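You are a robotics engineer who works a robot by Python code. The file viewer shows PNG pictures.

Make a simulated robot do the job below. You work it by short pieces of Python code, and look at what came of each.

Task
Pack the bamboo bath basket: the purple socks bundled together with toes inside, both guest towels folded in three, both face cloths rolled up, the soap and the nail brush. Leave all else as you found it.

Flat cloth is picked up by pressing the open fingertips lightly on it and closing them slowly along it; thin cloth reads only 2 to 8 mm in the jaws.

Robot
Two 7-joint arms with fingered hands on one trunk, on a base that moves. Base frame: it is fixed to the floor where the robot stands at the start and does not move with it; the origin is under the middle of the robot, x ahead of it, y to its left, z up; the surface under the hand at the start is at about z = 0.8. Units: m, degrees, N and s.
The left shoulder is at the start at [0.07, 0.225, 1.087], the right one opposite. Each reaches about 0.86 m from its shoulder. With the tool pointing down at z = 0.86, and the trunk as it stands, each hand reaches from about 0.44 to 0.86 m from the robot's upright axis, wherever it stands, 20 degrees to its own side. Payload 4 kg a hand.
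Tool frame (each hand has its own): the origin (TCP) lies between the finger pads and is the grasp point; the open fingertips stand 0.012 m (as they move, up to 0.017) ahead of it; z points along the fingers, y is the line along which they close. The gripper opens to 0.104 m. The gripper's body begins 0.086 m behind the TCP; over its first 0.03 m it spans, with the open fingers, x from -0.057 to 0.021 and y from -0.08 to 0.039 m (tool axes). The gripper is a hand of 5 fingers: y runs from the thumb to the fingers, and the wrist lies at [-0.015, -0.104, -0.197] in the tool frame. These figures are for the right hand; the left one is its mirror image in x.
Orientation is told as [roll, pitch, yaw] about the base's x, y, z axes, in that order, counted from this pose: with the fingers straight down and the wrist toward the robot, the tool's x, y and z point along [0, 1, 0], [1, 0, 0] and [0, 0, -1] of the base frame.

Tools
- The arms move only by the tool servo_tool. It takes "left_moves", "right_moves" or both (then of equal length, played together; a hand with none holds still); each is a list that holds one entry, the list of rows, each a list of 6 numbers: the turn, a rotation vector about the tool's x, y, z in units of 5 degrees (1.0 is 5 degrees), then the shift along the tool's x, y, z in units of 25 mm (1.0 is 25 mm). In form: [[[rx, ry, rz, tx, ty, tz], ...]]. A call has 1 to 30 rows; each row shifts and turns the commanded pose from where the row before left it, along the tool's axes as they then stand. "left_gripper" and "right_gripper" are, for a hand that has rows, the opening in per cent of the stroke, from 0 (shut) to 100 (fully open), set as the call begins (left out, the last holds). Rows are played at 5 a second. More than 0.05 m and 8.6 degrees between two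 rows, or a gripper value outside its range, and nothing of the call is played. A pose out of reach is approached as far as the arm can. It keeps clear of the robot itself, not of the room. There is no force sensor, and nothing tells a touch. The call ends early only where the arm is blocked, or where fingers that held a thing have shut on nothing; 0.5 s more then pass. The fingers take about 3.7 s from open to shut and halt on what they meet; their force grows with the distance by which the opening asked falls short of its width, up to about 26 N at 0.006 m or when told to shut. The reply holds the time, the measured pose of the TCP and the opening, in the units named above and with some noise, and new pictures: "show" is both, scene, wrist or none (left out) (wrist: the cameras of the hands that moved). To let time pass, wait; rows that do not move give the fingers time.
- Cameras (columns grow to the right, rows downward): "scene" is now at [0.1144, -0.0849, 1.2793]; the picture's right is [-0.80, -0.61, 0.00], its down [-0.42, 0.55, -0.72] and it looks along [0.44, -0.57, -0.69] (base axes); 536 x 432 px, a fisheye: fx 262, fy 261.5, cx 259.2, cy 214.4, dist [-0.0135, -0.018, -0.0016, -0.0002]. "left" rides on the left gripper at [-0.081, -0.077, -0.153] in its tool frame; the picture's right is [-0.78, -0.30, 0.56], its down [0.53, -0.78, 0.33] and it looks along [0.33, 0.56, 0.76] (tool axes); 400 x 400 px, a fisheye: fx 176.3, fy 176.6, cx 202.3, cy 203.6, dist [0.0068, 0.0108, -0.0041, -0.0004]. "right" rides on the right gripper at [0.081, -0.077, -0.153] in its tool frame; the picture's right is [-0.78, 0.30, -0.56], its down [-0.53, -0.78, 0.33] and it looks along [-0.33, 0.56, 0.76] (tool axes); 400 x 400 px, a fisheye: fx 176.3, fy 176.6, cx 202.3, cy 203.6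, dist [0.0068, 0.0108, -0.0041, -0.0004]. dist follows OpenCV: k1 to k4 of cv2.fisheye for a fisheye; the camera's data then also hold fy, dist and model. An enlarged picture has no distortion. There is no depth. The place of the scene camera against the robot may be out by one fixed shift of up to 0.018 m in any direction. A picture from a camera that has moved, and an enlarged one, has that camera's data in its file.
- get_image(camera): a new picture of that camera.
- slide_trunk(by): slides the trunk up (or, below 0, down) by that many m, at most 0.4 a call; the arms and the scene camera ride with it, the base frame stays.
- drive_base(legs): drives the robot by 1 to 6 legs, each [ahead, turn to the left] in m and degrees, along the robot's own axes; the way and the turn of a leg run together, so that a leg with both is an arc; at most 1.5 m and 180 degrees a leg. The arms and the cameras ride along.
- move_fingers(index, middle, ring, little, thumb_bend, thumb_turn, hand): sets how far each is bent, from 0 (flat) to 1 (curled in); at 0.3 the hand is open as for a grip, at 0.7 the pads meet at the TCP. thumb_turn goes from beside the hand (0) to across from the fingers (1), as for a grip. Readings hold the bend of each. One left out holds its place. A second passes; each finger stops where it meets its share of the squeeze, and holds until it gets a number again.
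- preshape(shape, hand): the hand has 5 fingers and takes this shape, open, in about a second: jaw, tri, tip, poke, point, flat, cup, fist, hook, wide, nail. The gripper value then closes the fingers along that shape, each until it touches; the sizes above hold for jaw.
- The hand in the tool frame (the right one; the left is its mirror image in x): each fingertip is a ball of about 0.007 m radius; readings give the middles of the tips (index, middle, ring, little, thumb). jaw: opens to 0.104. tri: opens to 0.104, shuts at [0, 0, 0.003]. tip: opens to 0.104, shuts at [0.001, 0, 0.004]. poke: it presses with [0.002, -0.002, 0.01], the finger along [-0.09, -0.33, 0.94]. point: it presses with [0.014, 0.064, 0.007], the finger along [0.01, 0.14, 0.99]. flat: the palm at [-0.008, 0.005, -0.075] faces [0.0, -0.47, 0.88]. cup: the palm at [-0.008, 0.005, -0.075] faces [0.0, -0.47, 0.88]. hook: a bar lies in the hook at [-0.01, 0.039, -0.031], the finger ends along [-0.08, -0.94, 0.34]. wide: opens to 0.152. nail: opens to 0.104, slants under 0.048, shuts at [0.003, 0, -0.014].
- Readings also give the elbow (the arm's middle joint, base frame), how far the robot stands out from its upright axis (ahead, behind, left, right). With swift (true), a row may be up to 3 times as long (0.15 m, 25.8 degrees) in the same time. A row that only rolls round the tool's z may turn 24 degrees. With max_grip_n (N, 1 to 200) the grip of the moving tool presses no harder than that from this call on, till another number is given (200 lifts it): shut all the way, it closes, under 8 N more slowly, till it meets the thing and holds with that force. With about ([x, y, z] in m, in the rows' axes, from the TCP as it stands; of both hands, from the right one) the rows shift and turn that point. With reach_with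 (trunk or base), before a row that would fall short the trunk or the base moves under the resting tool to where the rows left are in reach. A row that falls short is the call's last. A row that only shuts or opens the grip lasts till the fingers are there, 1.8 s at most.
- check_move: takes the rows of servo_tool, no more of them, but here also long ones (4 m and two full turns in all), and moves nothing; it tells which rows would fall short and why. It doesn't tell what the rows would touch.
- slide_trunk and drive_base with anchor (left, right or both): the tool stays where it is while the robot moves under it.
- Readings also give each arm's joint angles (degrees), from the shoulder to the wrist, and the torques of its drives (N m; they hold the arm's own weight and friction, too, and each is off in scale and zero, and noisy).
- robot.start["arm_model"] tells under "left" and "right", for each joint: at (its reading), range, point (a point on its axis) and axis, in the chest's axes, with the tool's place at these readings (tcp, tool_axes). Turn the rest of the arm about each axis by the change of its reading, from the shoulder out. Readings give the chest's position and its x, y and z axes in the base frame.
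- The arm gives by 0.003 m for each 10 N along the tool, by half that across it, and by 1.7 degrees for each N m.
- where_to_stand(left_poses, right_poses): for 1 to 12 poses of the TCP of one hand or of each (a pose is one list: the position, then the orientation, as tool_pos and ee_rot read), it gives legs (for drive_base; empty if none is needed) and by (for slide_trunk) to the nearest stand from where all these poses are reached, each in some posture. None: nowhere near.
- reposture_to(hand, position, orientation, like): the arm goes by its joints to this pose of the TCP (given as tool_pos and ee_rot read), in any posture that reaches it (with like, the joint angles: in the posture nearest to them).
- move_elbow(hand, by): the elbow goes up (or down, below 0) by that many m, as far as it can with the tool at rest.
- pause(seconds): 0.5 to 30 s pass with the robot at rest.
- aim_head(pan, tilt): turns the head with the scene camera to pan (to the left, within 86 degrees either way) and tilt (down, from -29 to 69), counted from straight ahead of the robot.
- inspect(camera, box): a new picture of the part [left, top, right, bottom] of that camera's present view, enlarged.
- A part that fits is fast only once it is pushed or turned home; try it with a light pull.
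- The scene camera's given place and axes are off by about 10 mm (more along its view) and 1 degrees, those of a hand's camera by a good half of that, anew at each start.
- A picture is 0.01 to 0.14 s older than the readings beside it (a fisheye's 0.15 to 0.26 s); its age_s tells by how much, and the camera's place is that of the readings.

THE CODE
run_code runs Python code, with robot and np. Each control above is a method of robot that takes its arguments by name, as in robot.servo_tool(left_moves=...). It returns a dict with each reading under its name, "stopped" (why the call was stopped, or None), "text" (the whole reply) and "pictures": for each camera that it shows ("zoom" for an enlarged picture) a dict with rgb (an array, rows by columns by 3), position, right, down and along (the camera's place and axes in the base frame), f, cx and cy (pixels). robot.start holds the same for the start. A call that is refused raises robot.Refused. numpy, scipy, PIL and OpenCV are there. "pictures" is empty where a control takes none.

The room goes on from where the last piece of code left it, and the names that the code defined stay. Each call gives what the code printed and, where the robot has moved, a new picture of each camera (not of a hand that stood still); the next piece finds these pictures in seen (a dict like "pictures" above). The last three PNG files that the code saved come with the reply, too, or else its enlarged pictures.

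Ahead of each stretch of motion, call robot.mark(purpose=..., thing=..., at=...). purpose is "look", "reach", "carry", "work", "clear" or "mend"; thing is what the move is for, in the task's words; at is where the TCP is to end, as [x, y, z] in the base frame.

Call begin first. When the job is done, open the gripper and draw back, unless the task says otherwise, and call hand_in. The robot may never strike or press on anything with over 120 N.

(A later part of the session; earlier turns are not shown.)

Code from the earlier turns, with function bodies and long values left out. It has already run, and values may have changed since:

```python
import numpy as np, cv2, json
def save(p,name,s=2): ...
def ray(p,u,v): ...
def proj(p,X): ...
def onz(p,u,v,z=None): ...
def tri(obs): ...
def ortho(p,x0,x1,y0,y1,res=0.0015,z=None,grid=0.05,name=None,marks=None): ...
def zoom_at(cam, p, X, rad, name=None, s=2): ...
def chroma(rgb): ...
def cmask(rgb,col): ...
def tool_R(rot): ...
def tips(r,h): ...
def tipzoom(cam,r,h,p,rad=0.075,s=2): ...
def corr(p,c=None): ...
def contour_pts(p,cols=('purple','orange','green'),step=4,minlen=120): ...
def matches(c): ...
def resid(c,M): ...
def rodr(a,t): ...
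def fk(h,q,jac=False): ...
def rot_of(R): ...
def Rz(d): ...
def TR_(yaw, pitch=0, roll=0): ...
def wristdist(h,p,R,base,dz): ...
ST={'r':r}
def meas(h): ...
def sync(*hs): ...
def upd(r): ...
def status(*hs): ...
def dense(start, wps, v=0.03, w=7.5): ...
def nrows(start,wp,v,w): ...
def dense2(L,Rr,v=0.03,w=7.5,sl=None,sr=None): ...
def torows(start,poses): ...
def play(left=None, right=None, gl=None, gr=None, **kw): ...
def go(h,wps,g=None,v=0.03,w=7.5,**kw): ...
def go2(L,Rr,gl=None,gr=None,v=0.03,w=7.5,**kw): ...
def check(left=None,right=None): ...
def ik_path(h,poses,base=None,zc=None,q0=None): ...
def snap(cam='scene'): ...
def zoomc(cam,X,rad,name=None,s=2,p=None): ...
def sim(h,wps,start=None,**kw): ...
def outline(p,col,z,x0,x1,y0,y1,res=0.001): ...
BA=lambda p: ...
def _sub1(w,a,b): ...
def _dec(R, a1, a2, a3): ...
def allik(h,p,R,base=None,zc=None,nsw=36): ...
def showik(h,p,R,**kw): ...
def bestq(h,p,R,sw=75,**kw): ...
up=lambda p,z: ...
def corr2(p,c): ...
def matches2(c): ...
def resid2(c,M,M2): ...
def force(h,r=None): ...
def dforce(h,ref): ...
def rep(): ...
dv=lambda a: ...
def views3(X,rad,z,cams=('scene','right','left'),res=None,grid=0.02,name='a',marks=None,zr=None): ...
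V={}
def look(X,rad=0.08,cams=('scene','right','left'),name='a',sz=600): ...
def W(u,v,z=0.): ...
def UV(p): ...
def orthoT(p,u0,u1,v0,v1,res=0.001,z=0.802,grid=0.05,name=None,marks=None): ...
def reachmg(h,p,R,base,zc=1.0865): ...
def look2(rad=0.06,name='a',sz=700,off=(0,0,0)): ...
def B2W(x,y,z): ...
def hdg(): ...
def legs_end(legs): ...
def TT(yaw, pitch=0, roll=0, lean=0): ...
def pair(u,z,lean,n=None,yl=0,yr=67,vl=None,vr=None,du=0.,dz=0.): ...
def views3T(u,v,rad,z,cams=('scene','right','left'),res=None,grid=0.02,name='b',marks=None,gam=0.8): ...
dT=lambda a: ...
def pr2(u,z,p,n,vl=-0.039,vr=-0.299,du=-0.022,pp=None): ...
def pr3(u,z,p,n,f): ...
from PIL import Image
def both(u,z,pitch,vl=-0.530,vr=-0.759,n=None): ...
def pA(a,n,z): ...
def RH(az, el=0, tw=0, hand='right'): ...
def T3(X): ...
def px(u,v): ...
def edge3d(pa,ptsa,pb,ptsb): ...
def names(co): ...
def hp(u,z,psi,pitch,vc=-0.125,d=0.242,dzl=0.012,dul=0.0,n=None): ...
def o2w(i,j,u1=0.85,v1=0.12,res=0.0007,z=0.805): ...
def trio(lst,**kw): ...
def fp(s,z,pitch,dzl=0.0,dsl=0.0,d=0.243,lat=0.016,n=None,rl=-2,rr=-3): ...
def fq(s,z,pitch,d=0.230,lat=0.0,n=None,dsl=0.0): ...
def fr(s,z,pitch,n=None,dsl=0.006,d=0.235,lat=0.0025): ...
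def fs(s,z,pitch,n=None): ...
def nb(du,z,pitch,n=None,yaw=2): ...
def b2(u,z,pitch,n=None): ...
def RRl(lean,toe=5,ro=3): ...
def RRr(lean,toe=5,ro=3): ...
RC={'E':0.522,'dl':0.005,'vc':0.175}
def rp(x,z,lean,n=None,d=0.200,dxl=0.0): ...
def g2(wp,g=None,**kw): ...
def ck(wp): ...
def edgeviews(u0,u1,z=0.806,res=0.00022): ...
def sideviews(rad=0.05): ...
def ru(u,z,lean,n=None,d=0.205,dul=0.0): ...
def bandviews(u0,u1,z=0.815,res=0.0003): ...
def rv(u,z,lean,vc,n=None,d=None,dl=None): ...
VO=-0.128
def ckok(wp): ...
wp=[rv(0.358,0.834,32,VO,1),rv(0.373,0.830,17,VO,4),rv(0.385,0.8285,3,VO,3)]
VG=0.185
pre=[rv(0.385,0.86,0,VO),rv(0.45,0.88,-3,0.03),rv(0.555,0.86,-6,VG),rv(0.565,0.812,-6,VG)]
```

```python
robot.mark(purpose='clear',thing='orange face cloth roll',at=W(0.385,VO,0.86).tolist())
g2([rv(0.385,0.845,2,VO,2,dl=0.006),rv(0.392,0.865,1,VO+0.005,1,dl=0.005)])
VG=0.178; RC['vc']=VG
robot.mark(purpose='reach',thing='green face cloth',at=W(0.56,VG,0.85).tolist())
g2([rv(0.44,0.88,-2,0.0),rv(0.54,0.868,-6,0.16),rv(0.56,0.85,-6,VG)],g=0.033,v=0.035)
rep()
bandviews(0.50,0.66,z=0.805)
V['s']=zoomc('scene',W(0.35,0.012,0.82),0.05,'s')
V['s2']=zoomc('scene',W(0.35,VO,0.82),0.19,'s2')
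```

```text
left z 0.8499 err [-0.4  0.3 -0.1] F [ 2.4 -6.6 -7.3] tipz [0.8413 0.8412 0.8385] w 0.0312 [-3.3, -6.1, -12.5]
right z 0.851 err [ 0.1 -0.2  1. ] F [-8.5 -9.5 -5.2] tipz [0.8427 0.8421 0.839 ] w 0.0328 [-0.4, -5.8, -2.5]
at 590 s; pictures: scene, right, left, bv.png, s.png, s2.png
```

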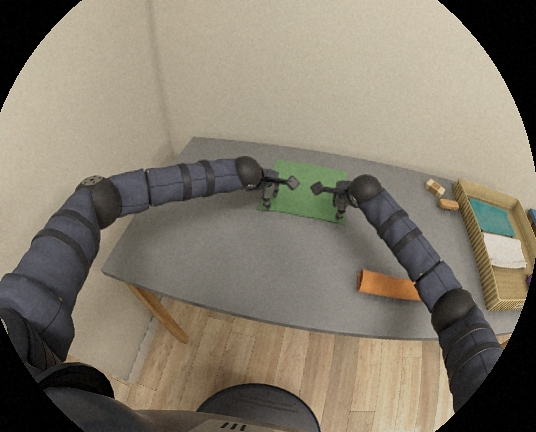

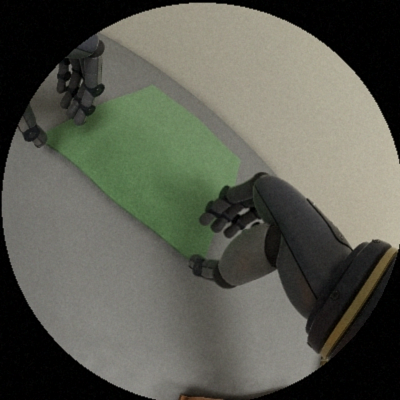

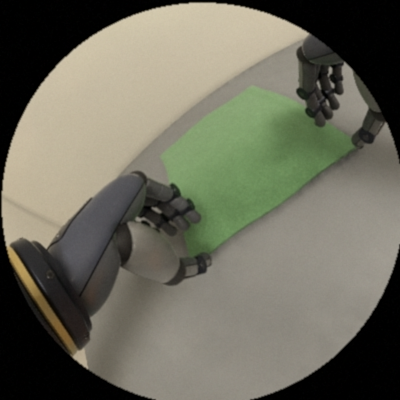

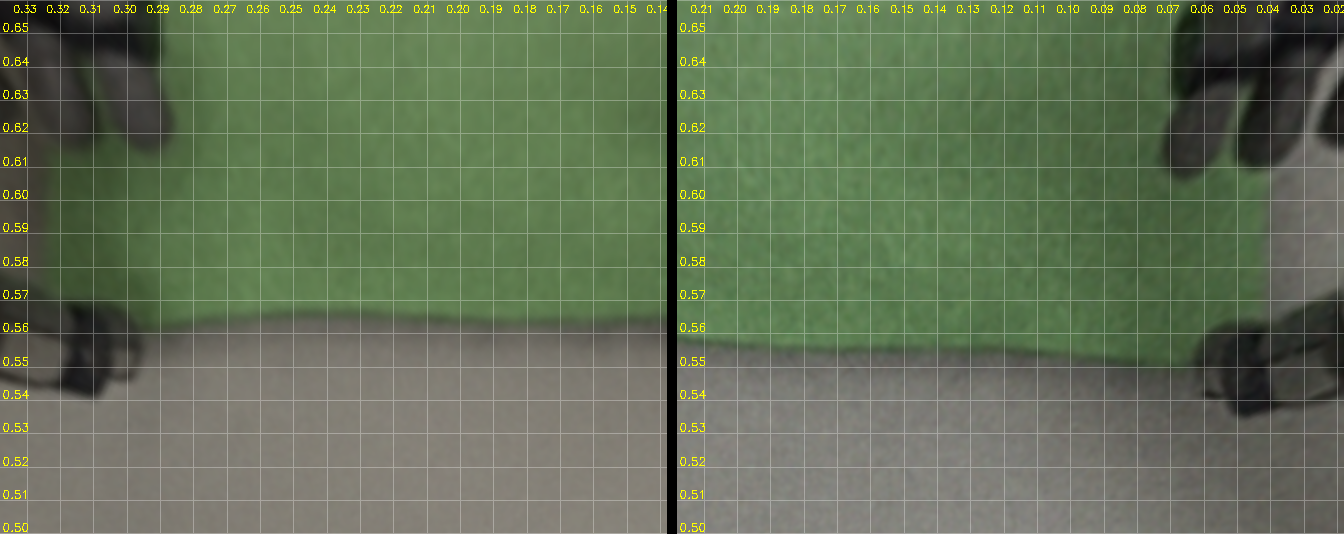

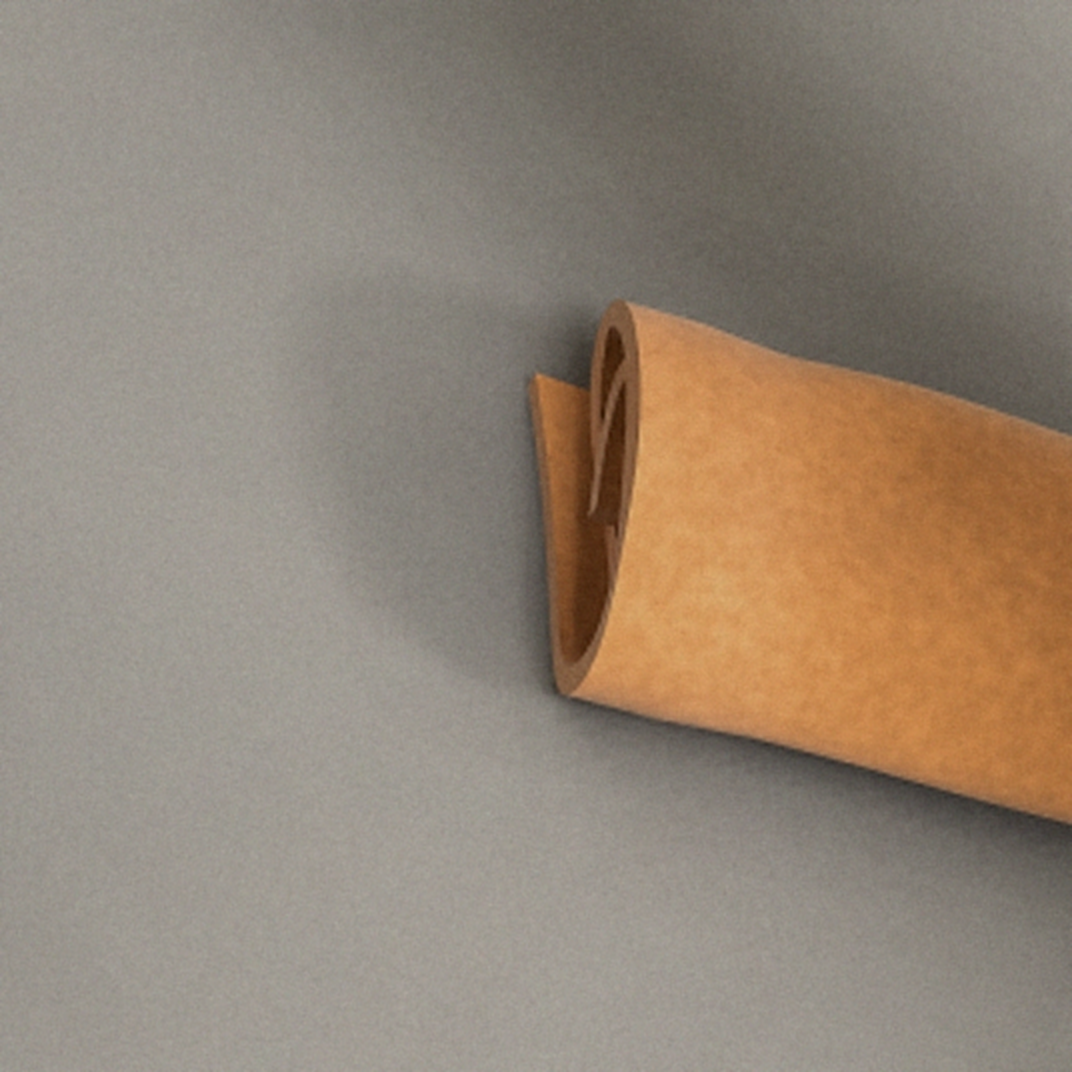

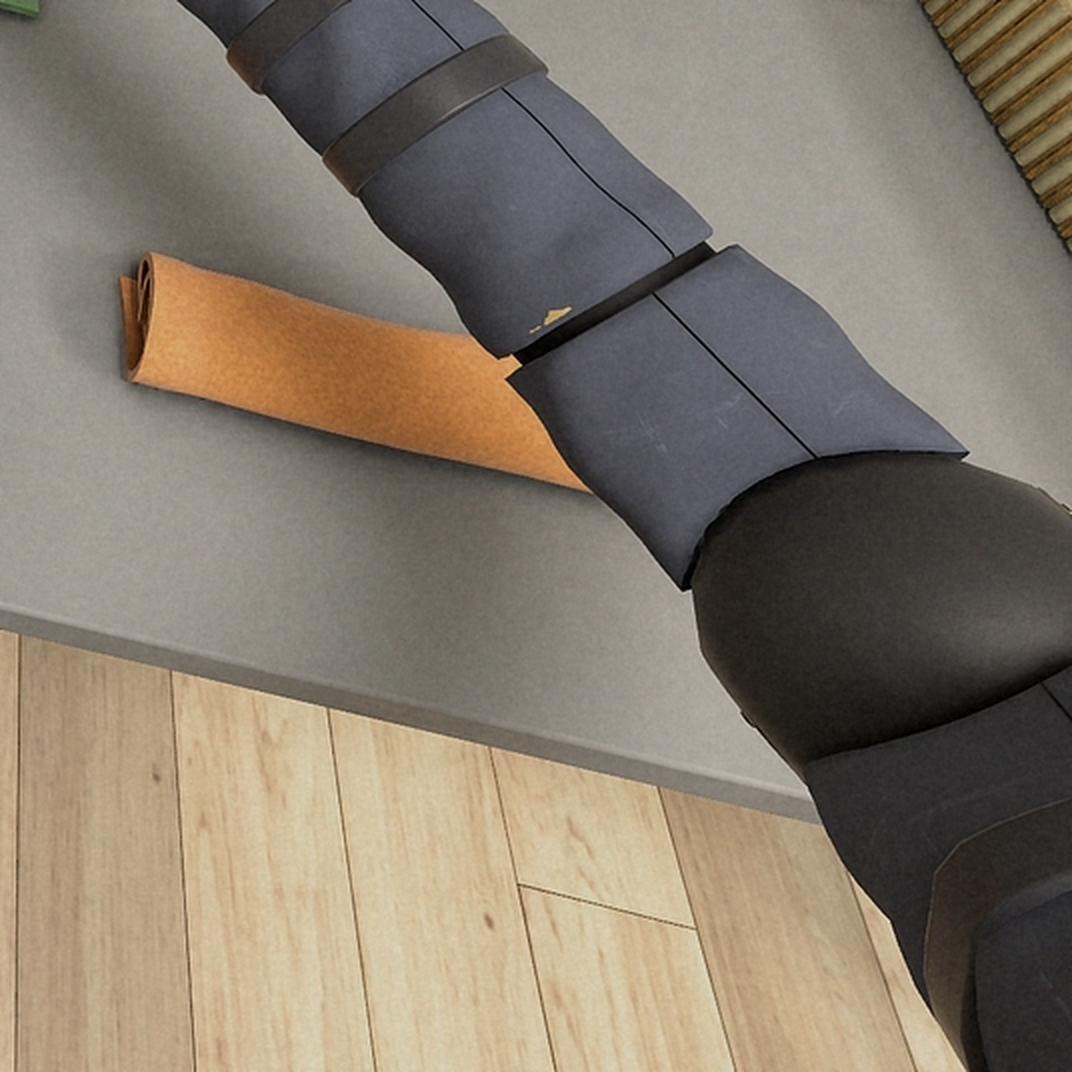

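```python
VG=0.181; RC['vc']=VG; RC['dl']=0.004
ref={h:force(h)[1] for h in ('left','right')}
robot.mark(purpose='reach',thing='green face cloth',at=W(0.567,VG,0.812).tolist())
g2([rv(0.567,0.822,-6,VG,2),rv(0.567,0.812,-6,VG,2)])
rep()
for h in ('left','right'): print(h,[np.round(T3(t),4).tolist() for t in tips(ST['r'],h)])
look2(0.06,'a')
```

```text
left z 0.8154 err [-0.2 -0.   3.4] F [-3.   2.3  5.9] tipz [0.8069 0.8067 0.8039] w 0.0316 [-3.4, -6.2, -12.4]
right z 0.8148 err [-0.4  0.6  2.8] F [-2.8 -0.6  3.1] tipz [0.8066 0.806  0.8027] w 0.0328 [-0.3, -6.0, -2.5]
left [[0.5944, 0.2713, 0.8139], [0.5945, 0.2887, 0.8137], [0.5971, 0.3058, 0.816], [0.5981, 0.3213, 0.8281], [0.5461, 0.2816, 0.8109]]
right [[0.5891, 0.0907, 0.8136], [0.5918, 0.0739, 0.813], [0.5929, 0.0567, 0.8178], [0.5952, 0.0423, 0.8297], [0.5428, 0.0804, 0.8097]]
at 591 s; pictures: scene, right, left, a.png
```

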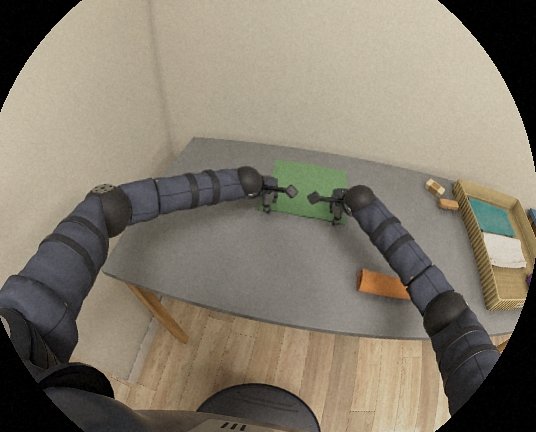

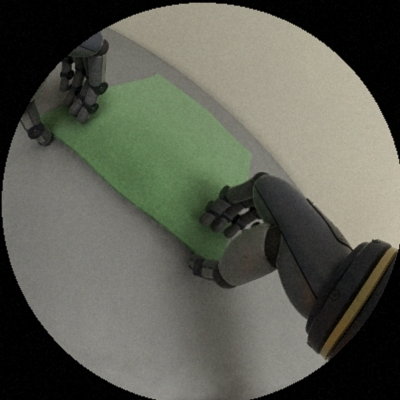

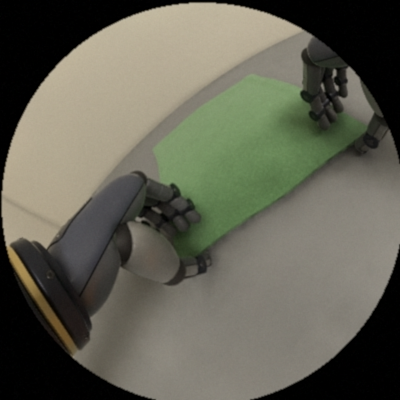

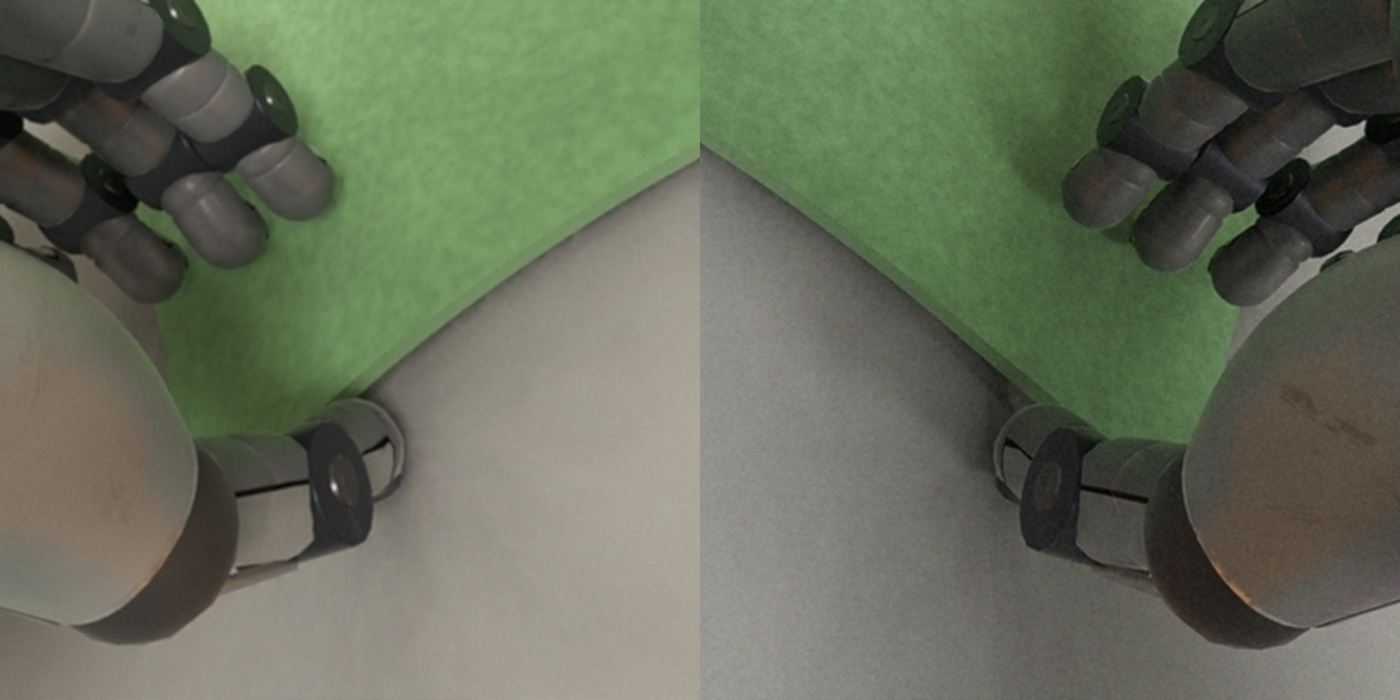

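```python
robot.mark(purpose='work',thing='green face cloth: pinch the edge',at=W(0.579,VG,0.8115).tolist())
g2([rv(0.579,0.8115,-8,VG,7),rv(0.579,0.8115,-8,VG,1)],g=0.0)
rep()
for h in ('left','right'): print(h,[np.round(T3(t),4).tolist() for t in tips(ST['r'],h)])
look2(0.06,'a')
```

```text
left z 0.8158 err [-0.1 -0.3  4.3] F [-2.3  0.6  6.1] tipz [0.8041 0.8048 0.8029] w 0.0 [-3.5, -8.2, -12.7]
right z 0.814 err [-0.4  1.2  2.5] F [-2.   0.2  3.1] tipz [0.8036 0.8029 0.8058] w 0.0 [-0.3, -8.2, -2.4]
left [[0.5884, 0.2716, 0.8111], [0.5877, 0.2884, 0.8118], [0.5858, 0.3074, 0.8131], [0.5861, 0.3223, 0.8245], [0.5731, 0.2797, 0.8099]]
right [[0.5763, 0.0891, 0.8106], [0.5832, 0.0707, 0.8099], [0.5814, 0.056, 0.8131], [0.581, 0.0405, 0.8257], [0.5748, 0.0808, 0.8128]]
at 594 s; pictures: scene, right, left, a.png
```

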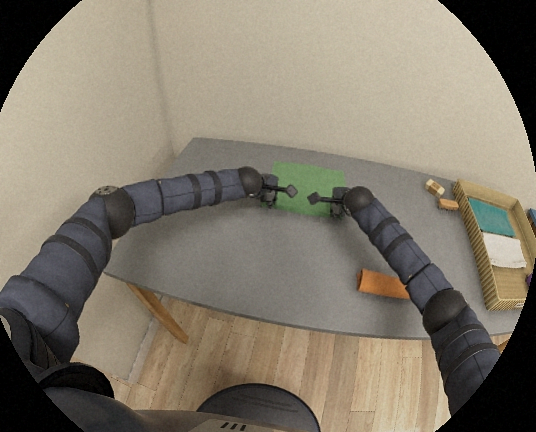

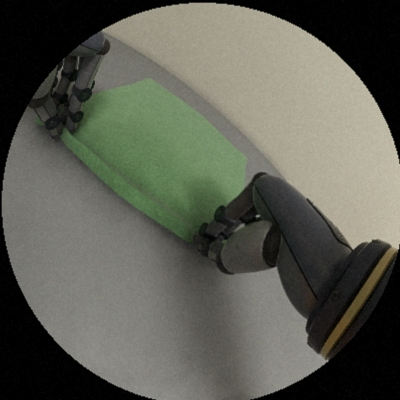

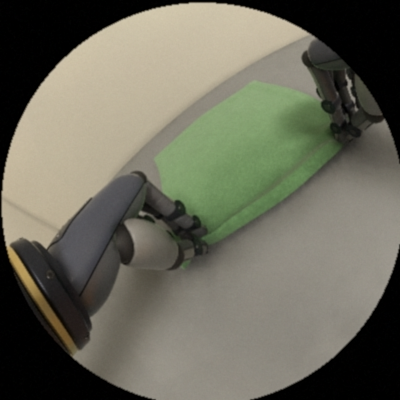

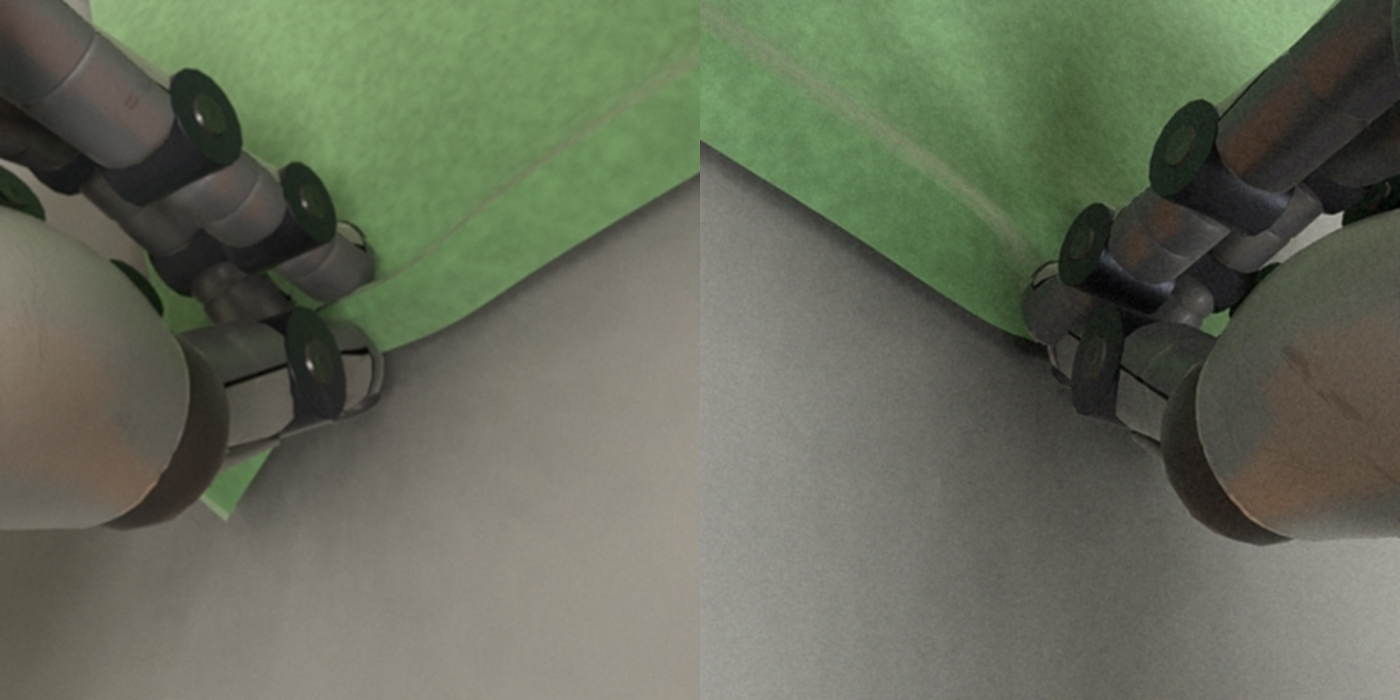

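```python
robot.mark(purpose='work',thing='green face cloth: lift the edge',at=W(0.575,VG,0.845).tolist())
g2([rv(0.578,0.825,-7,VG,2),rv(0.575,0.845,-5,VG,2)])
rep()
for h in ('left','right'): print(h,[np.round(T3(t),4).tolist() for t in tips(ST['r'],h)])
look2(0.06,'a')
V['s']=zoomc('scene',W(0.58,VG,0.83),0.19,'s')
```

```text
left z 0.8444 err [-0.   0.1 -0.6] F [ 0.3 -0.4 -0.5] tipz [0.8323 0.8331 0.8323] w 0.0 [-3.6, -4.8, -12.7]
right z 0.8455 err [ 0.1 -0.3  0.5] F [-2.1  0.   0.2] tipz [0.8353 0.835  0.8378] w 0.0 [-0.3, -5.2, -2.8]
left [[0.5841, 0.2721, 0.8393], [0.5835, 0.2889, 0.8401], [0.5816, 0.3079, 0.8417], [0.5826, 0.3227, 0.8531], [0.5692, 0.2816, 0.8393]]
right [[0.5743, 0.0878, 0.8423], [0.5795, 0.0682, 0.842], [0.5778, 0.0545, 0.8446], [0.578, 0.039, 0.8573], [0.5733, 0.0789, 0.8448]]
at 595 s; pictures: scene, right, left, a.png, s.png
```

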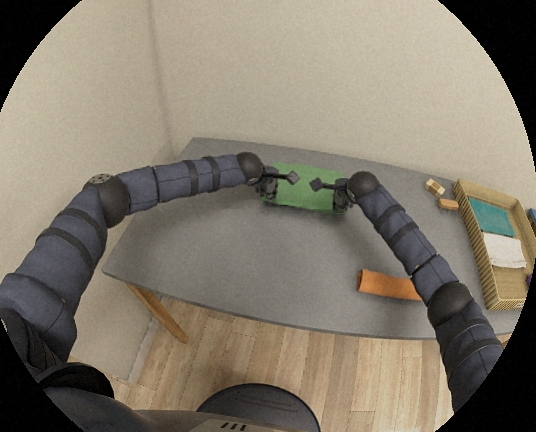

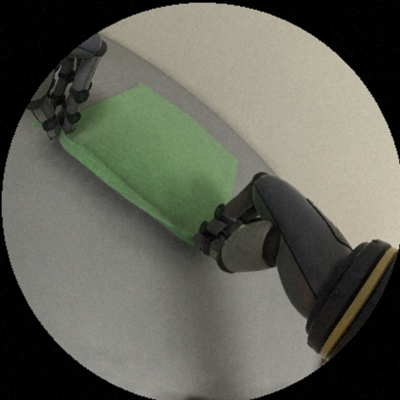

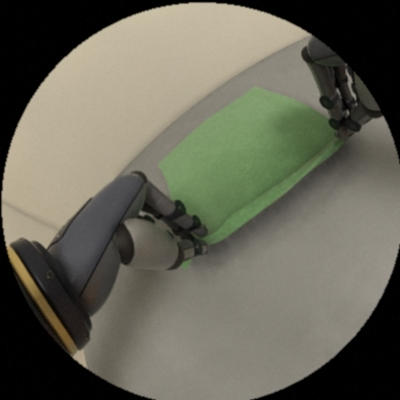

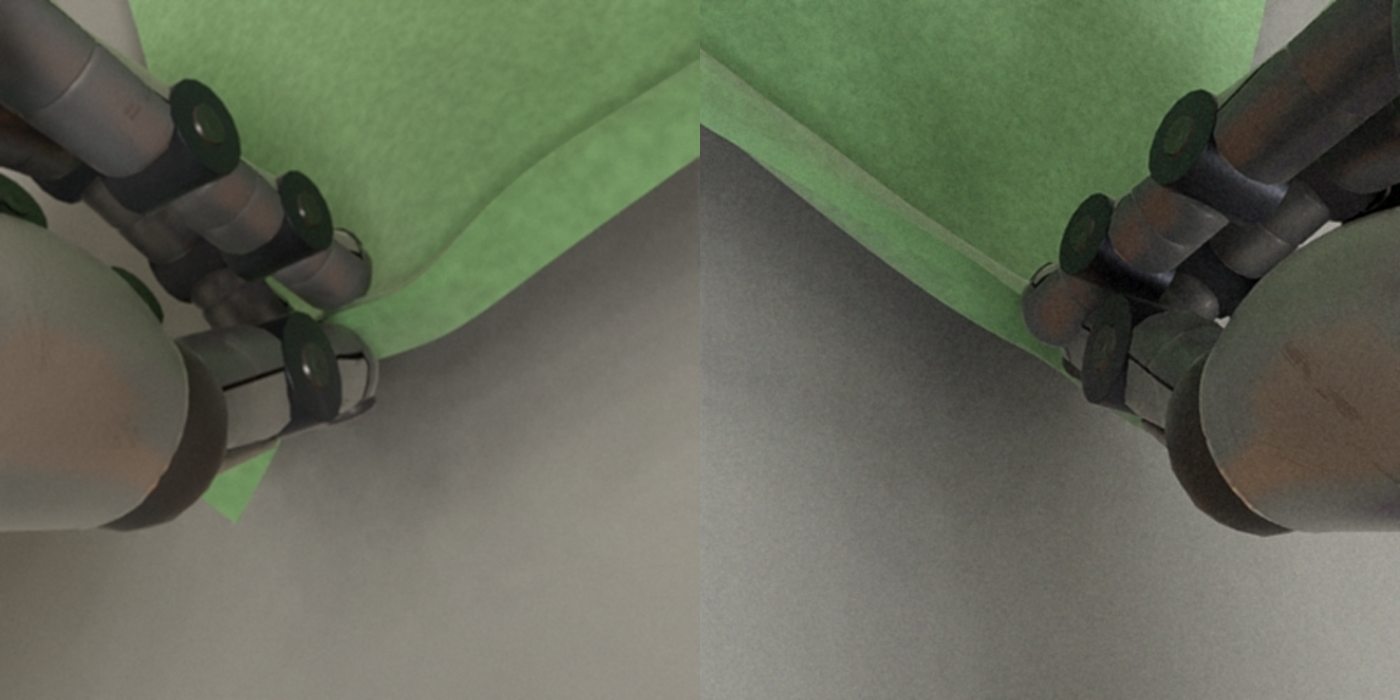

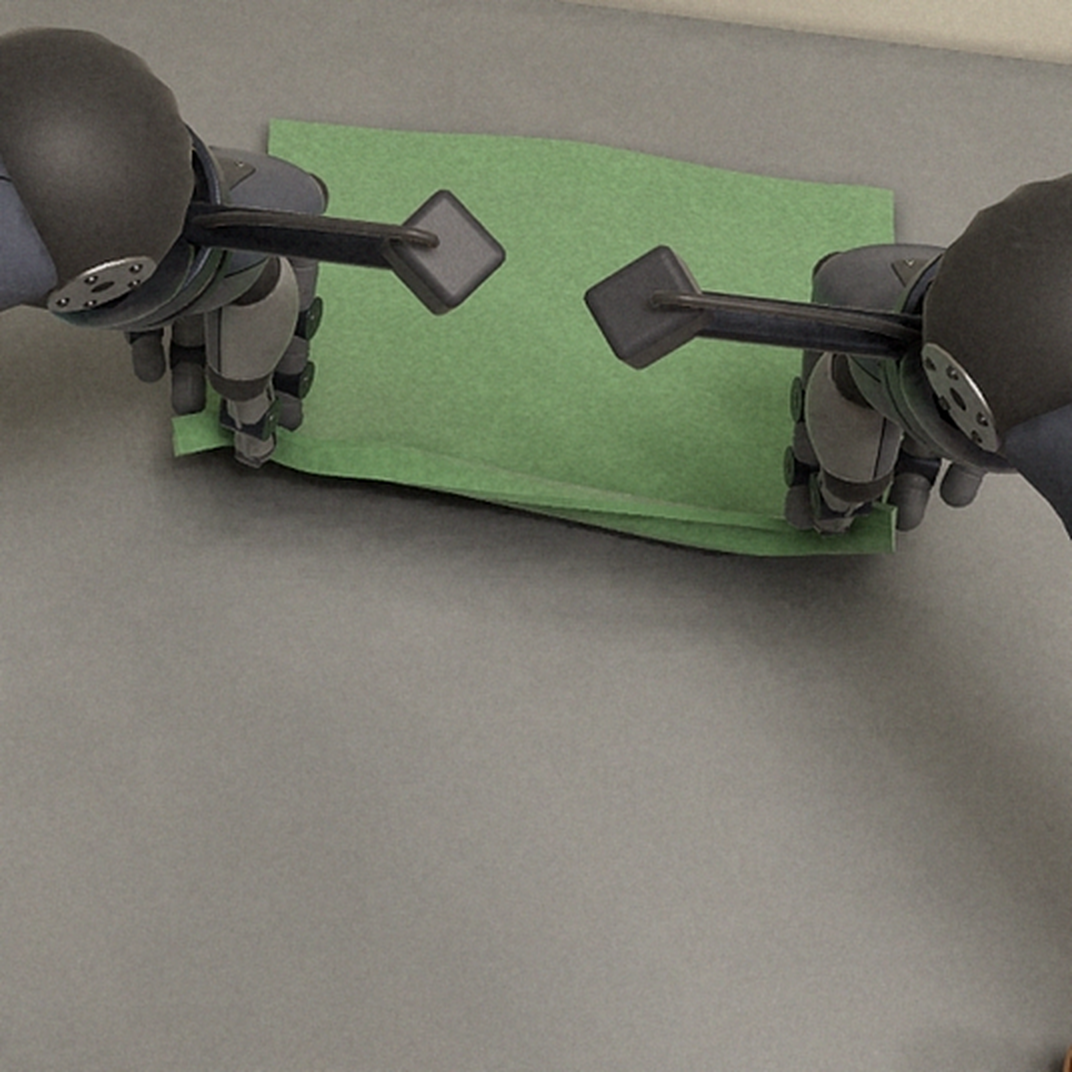

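```python
X=meas('right')[0]+np.array([0,0,-0.008])
a=zoomc('left',X,0.04); b=zoomc('scene',X,0.04); c=zoomc('scene',meas('left')[0]+np.array([0,0,-0.008]),0.04)
Image.fromarray(np.hstack([cv2.resize(i['rgb'],(600,600),interpolation=cv2.INTER_CUBIC) for i in (a,b,c)])).save('a.png')
```

```text
at 595 s; pictures: a.png
```

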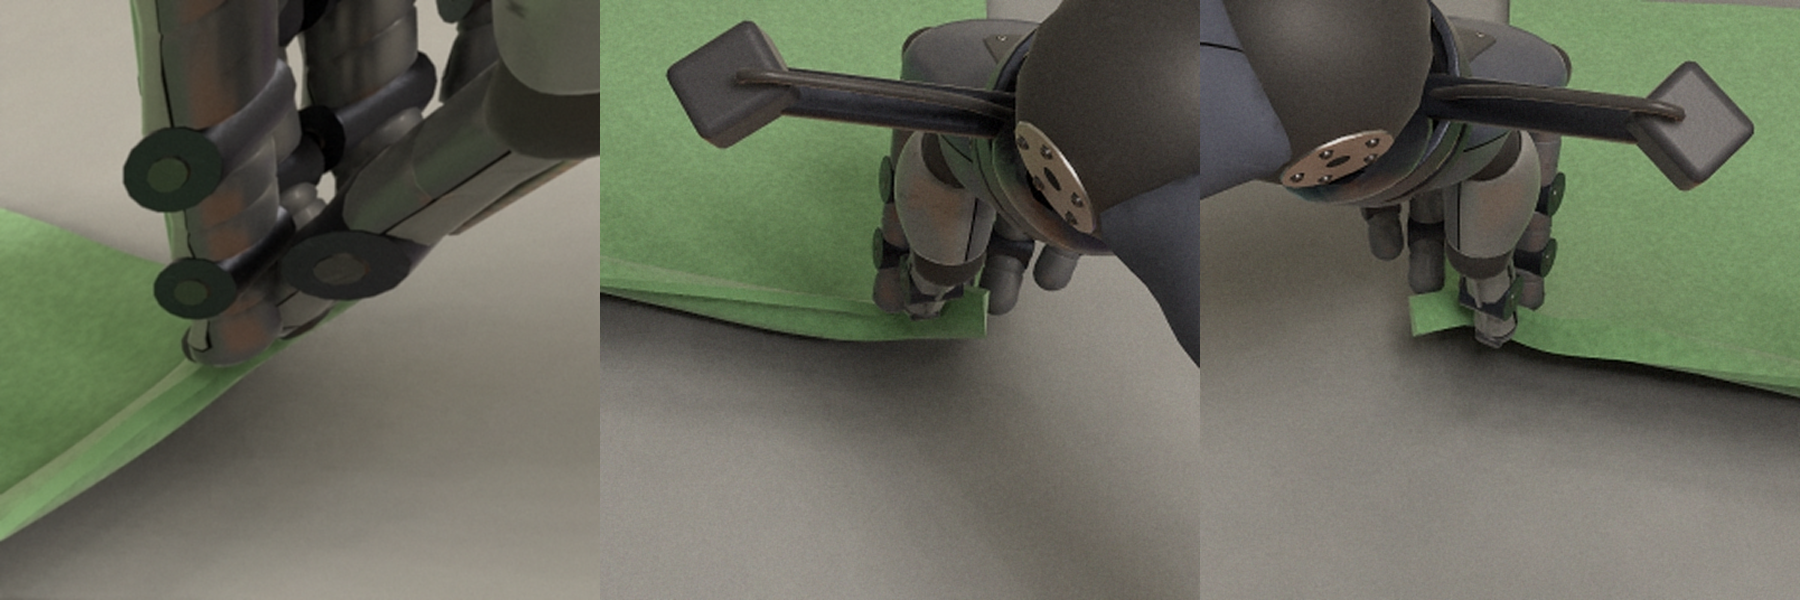

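```python
VG=0.187; RC['vc']=VG
wpA=[rv(0.555,0.90,0,0.183),rv(0.50,0.98,3,VG)]
wpB=[rv(0.40,1.06,8,VG),rv(0.31,1.10,12,VG),rv(0.29,1.102,12,VG)]
wpC=[rv(0.31,1.085,12,VG),rv(0.35,1.045,10,VG),rv(0.45,0.935,8,VG),rv(0.545,0.838,0,VG)]
if ckok(wpA+wpB+wpC):
    robot.mark(purpose='work',thing='green face cloth: bring it near for rolling',at=W(0.29,VG,1.10).tolist())
    g2(wpA+wpB,v=0.025)
    rep()
    p=snap('scene'); Image.fromarray(cv2.resize(p['rgb'],None,fx=2,fy=2,interpolation=cv2.INTER_CUBIC)).save('s.png')
```

```text
['every row is in reach']
left z 1.1022 err [-0.4  0.6  0.2] F [-8.7  6.8 12.8] tipz [1.0897 1.0888 1.0928] w 0.0 [-5.3, 11.9, -12.6]
right z 1.1024 err [-0.2 -0.5  0.4] F [-12.7  -0.9   6.4] tipz [1.0926 1.0907 1.0953] w 0.0 [1.1, 11.8, -2.6]
at 600 s; pictures: scene, right, left, s.png
```

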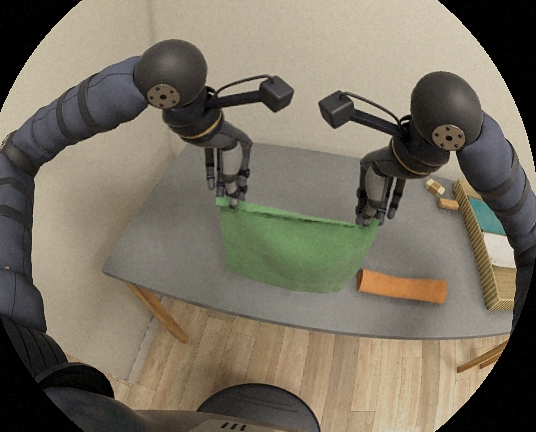

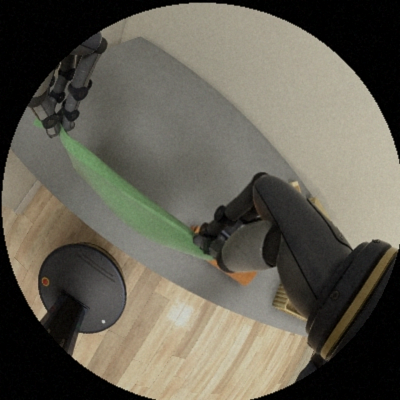

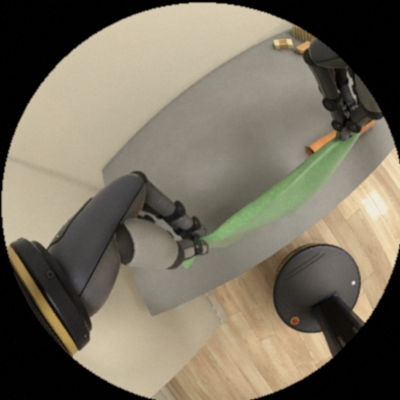

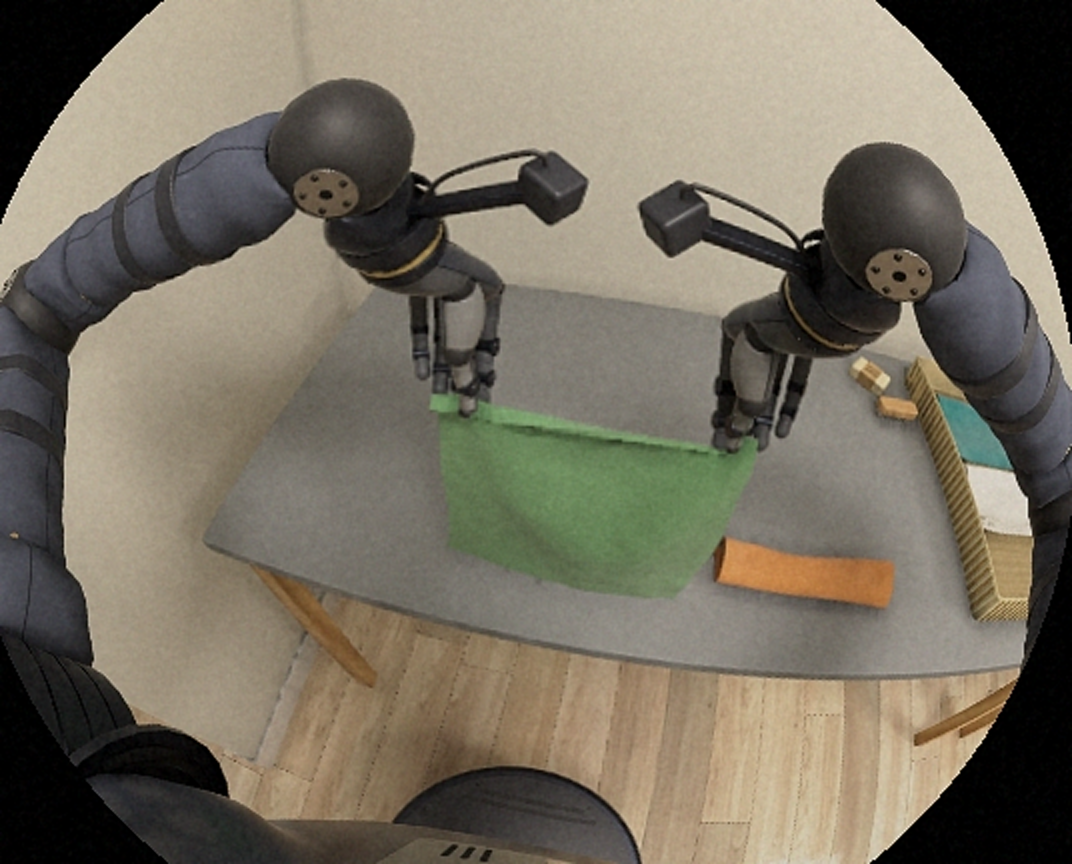

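```python
wpC=[rv(0.297,1.080,12,VG),rv(0.33,1.058,11,VG),rv(0.365,1.03,10,VG),rv(0.455,0.935,6,VG),rv(0.548,0.838,0,VG)]
if ckok(wpC):
    robot.mark(purpose='work',thing='green face cloth: lay it out for rolling',at=W(0.548,VG,0.838).tolist())
    g2(wpC,v=0.02)
    rep()
    p=snap('scene'); orthoT(p,0.22,0.62,-0.02,0.38,res=0.0005,z=0.805,name='s')
    look2(0.07,'a')
    bandviews(0.42,0.62,z=0.815)
```

```text
['every row is in reach']
left z 0.8376 err [-0.1 -0.8 -0.4] F [-0.1  0.3 -0.1] tipz [0.826  0.8249 0.8261] w 0.0 [-4.3, -0.1, -12.5]
right z 0.8379 err [-0.5  0.3 -0.1] F [-7.5  0.6  2.8] tipz [0.829  0.827  0.8304] w 0.0 [0.1, 0.1, -2.6]
at 607 s; pictures: scene, right, left, s.png, a.png, bv.png
```

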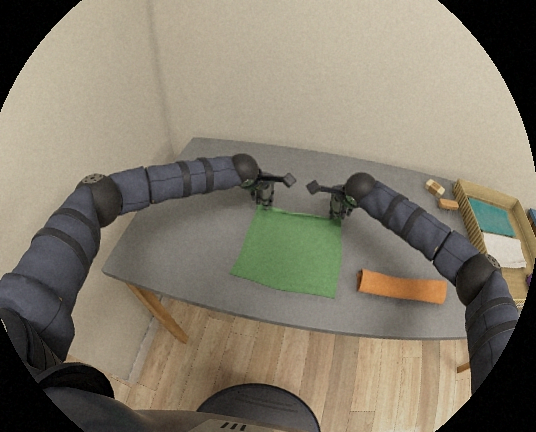

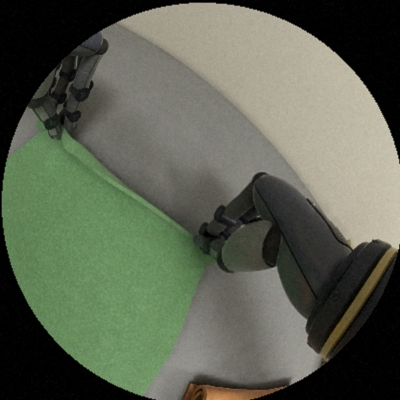

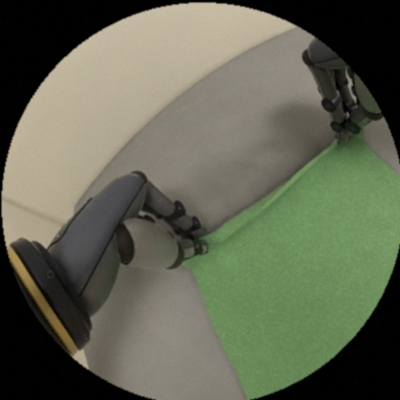

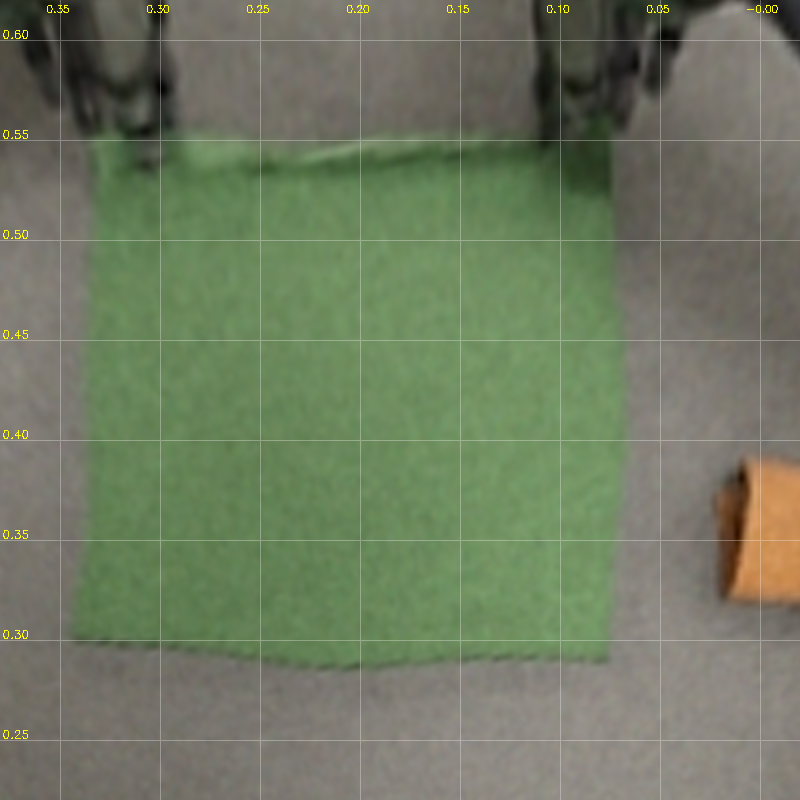

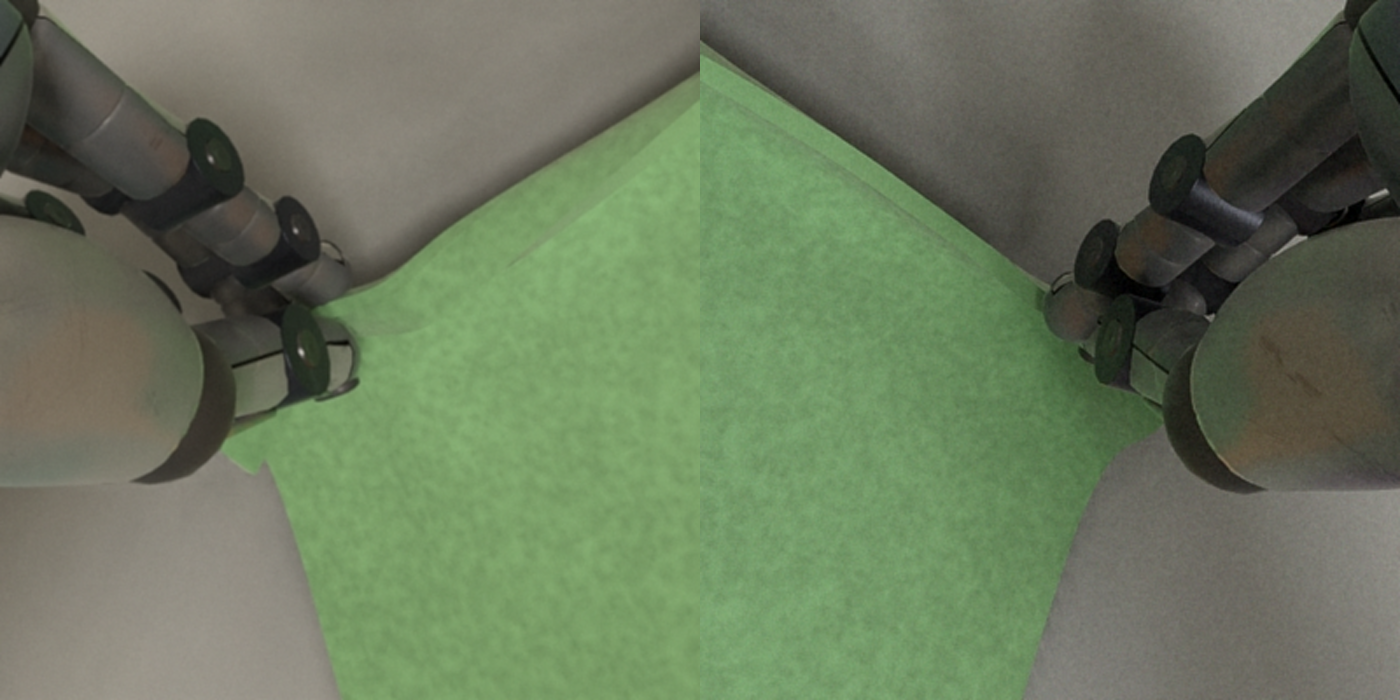

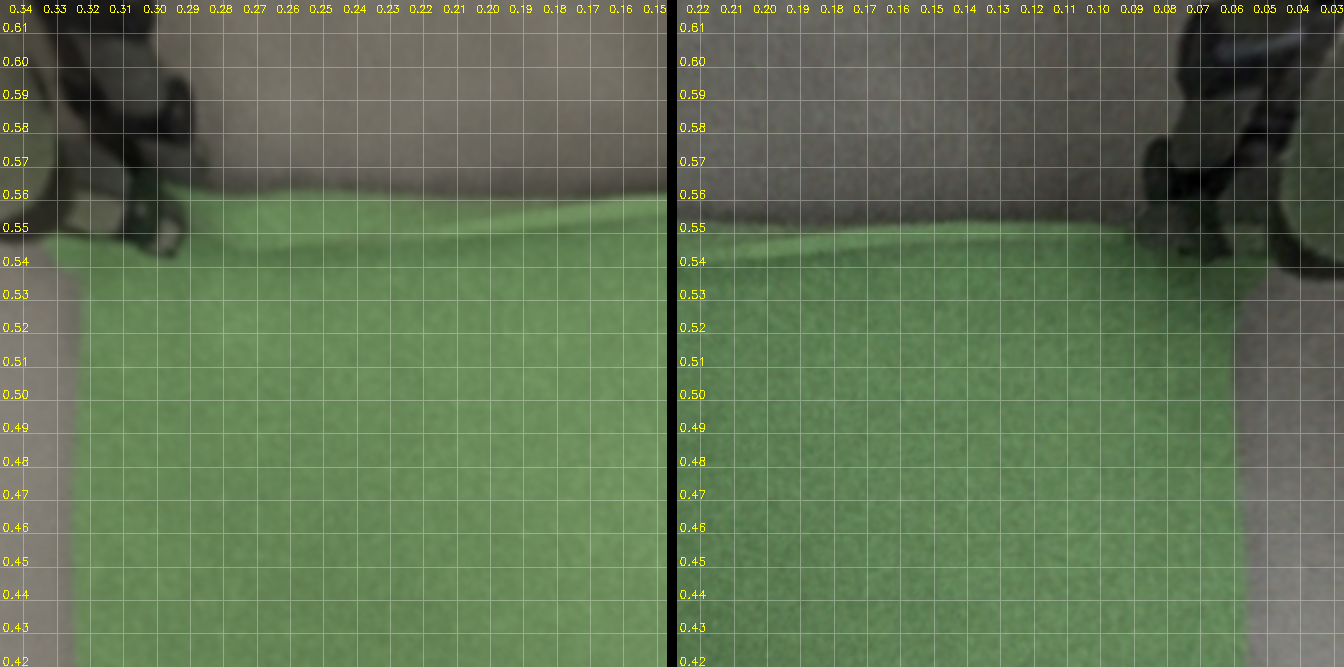

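```python
wp=[rv(0.532,0.837,-14,VG),rv(0.516,0.830,-25,VG),rv(0.508,0.8235,-28,VG)]
if ckok(wp):
    robot.mark(purpose='work',thing='green face cloth: first tuck',at=W(0.508,VG,0.8235).tolist())
    g2(wp,v=0.01,w=6)
    rep()
    for h in ('left','right'): print(h,[np.round(T3(t),4).tolist() for t in tips(ST['r'],h)])
    look2(0.07,'a')
    bandviews(0.42,0.62,z=0.815)
    V['s']=zoomc('scene',W(0.52,VG,0.82),0.18,'s')
```

```text
['every row is in reach']
left z 0.8236 err [-0.5 -0.5  0.1] F [ 7.4 -3.4 -1.1] tipz [0.8159 0.8133 0.8085] w 0.0 [-1.5, -27.9, -13.3]
right z 0.8232 err [ 0.   1.  -0.3] F [-5.7 -0.2  4.7] tipz [0.8132 0.8146 0.8142] w 0.0 [-2.3, -27.9, -2.1]
left [[0.5187, 0.2781, 0.8229], [0.5176, 0.2933, 0.8203], [0.5151, 0.3132, 0.8221], [0.5115, 0.3281, 0.8329], [0.5046, 0.2854, 0.8155]]
right [[0.5062, 0.0937, 0.8202], [0.5133, 0.0755, 0.8216], [0.5108, 0.0618, 0.8233], [0.506, 0.0463, 0.8351], [0.507, 0.0848, 0.8212]]
at 609 s; pictures: scene, right, left, a.png, bv.png, s.png
```

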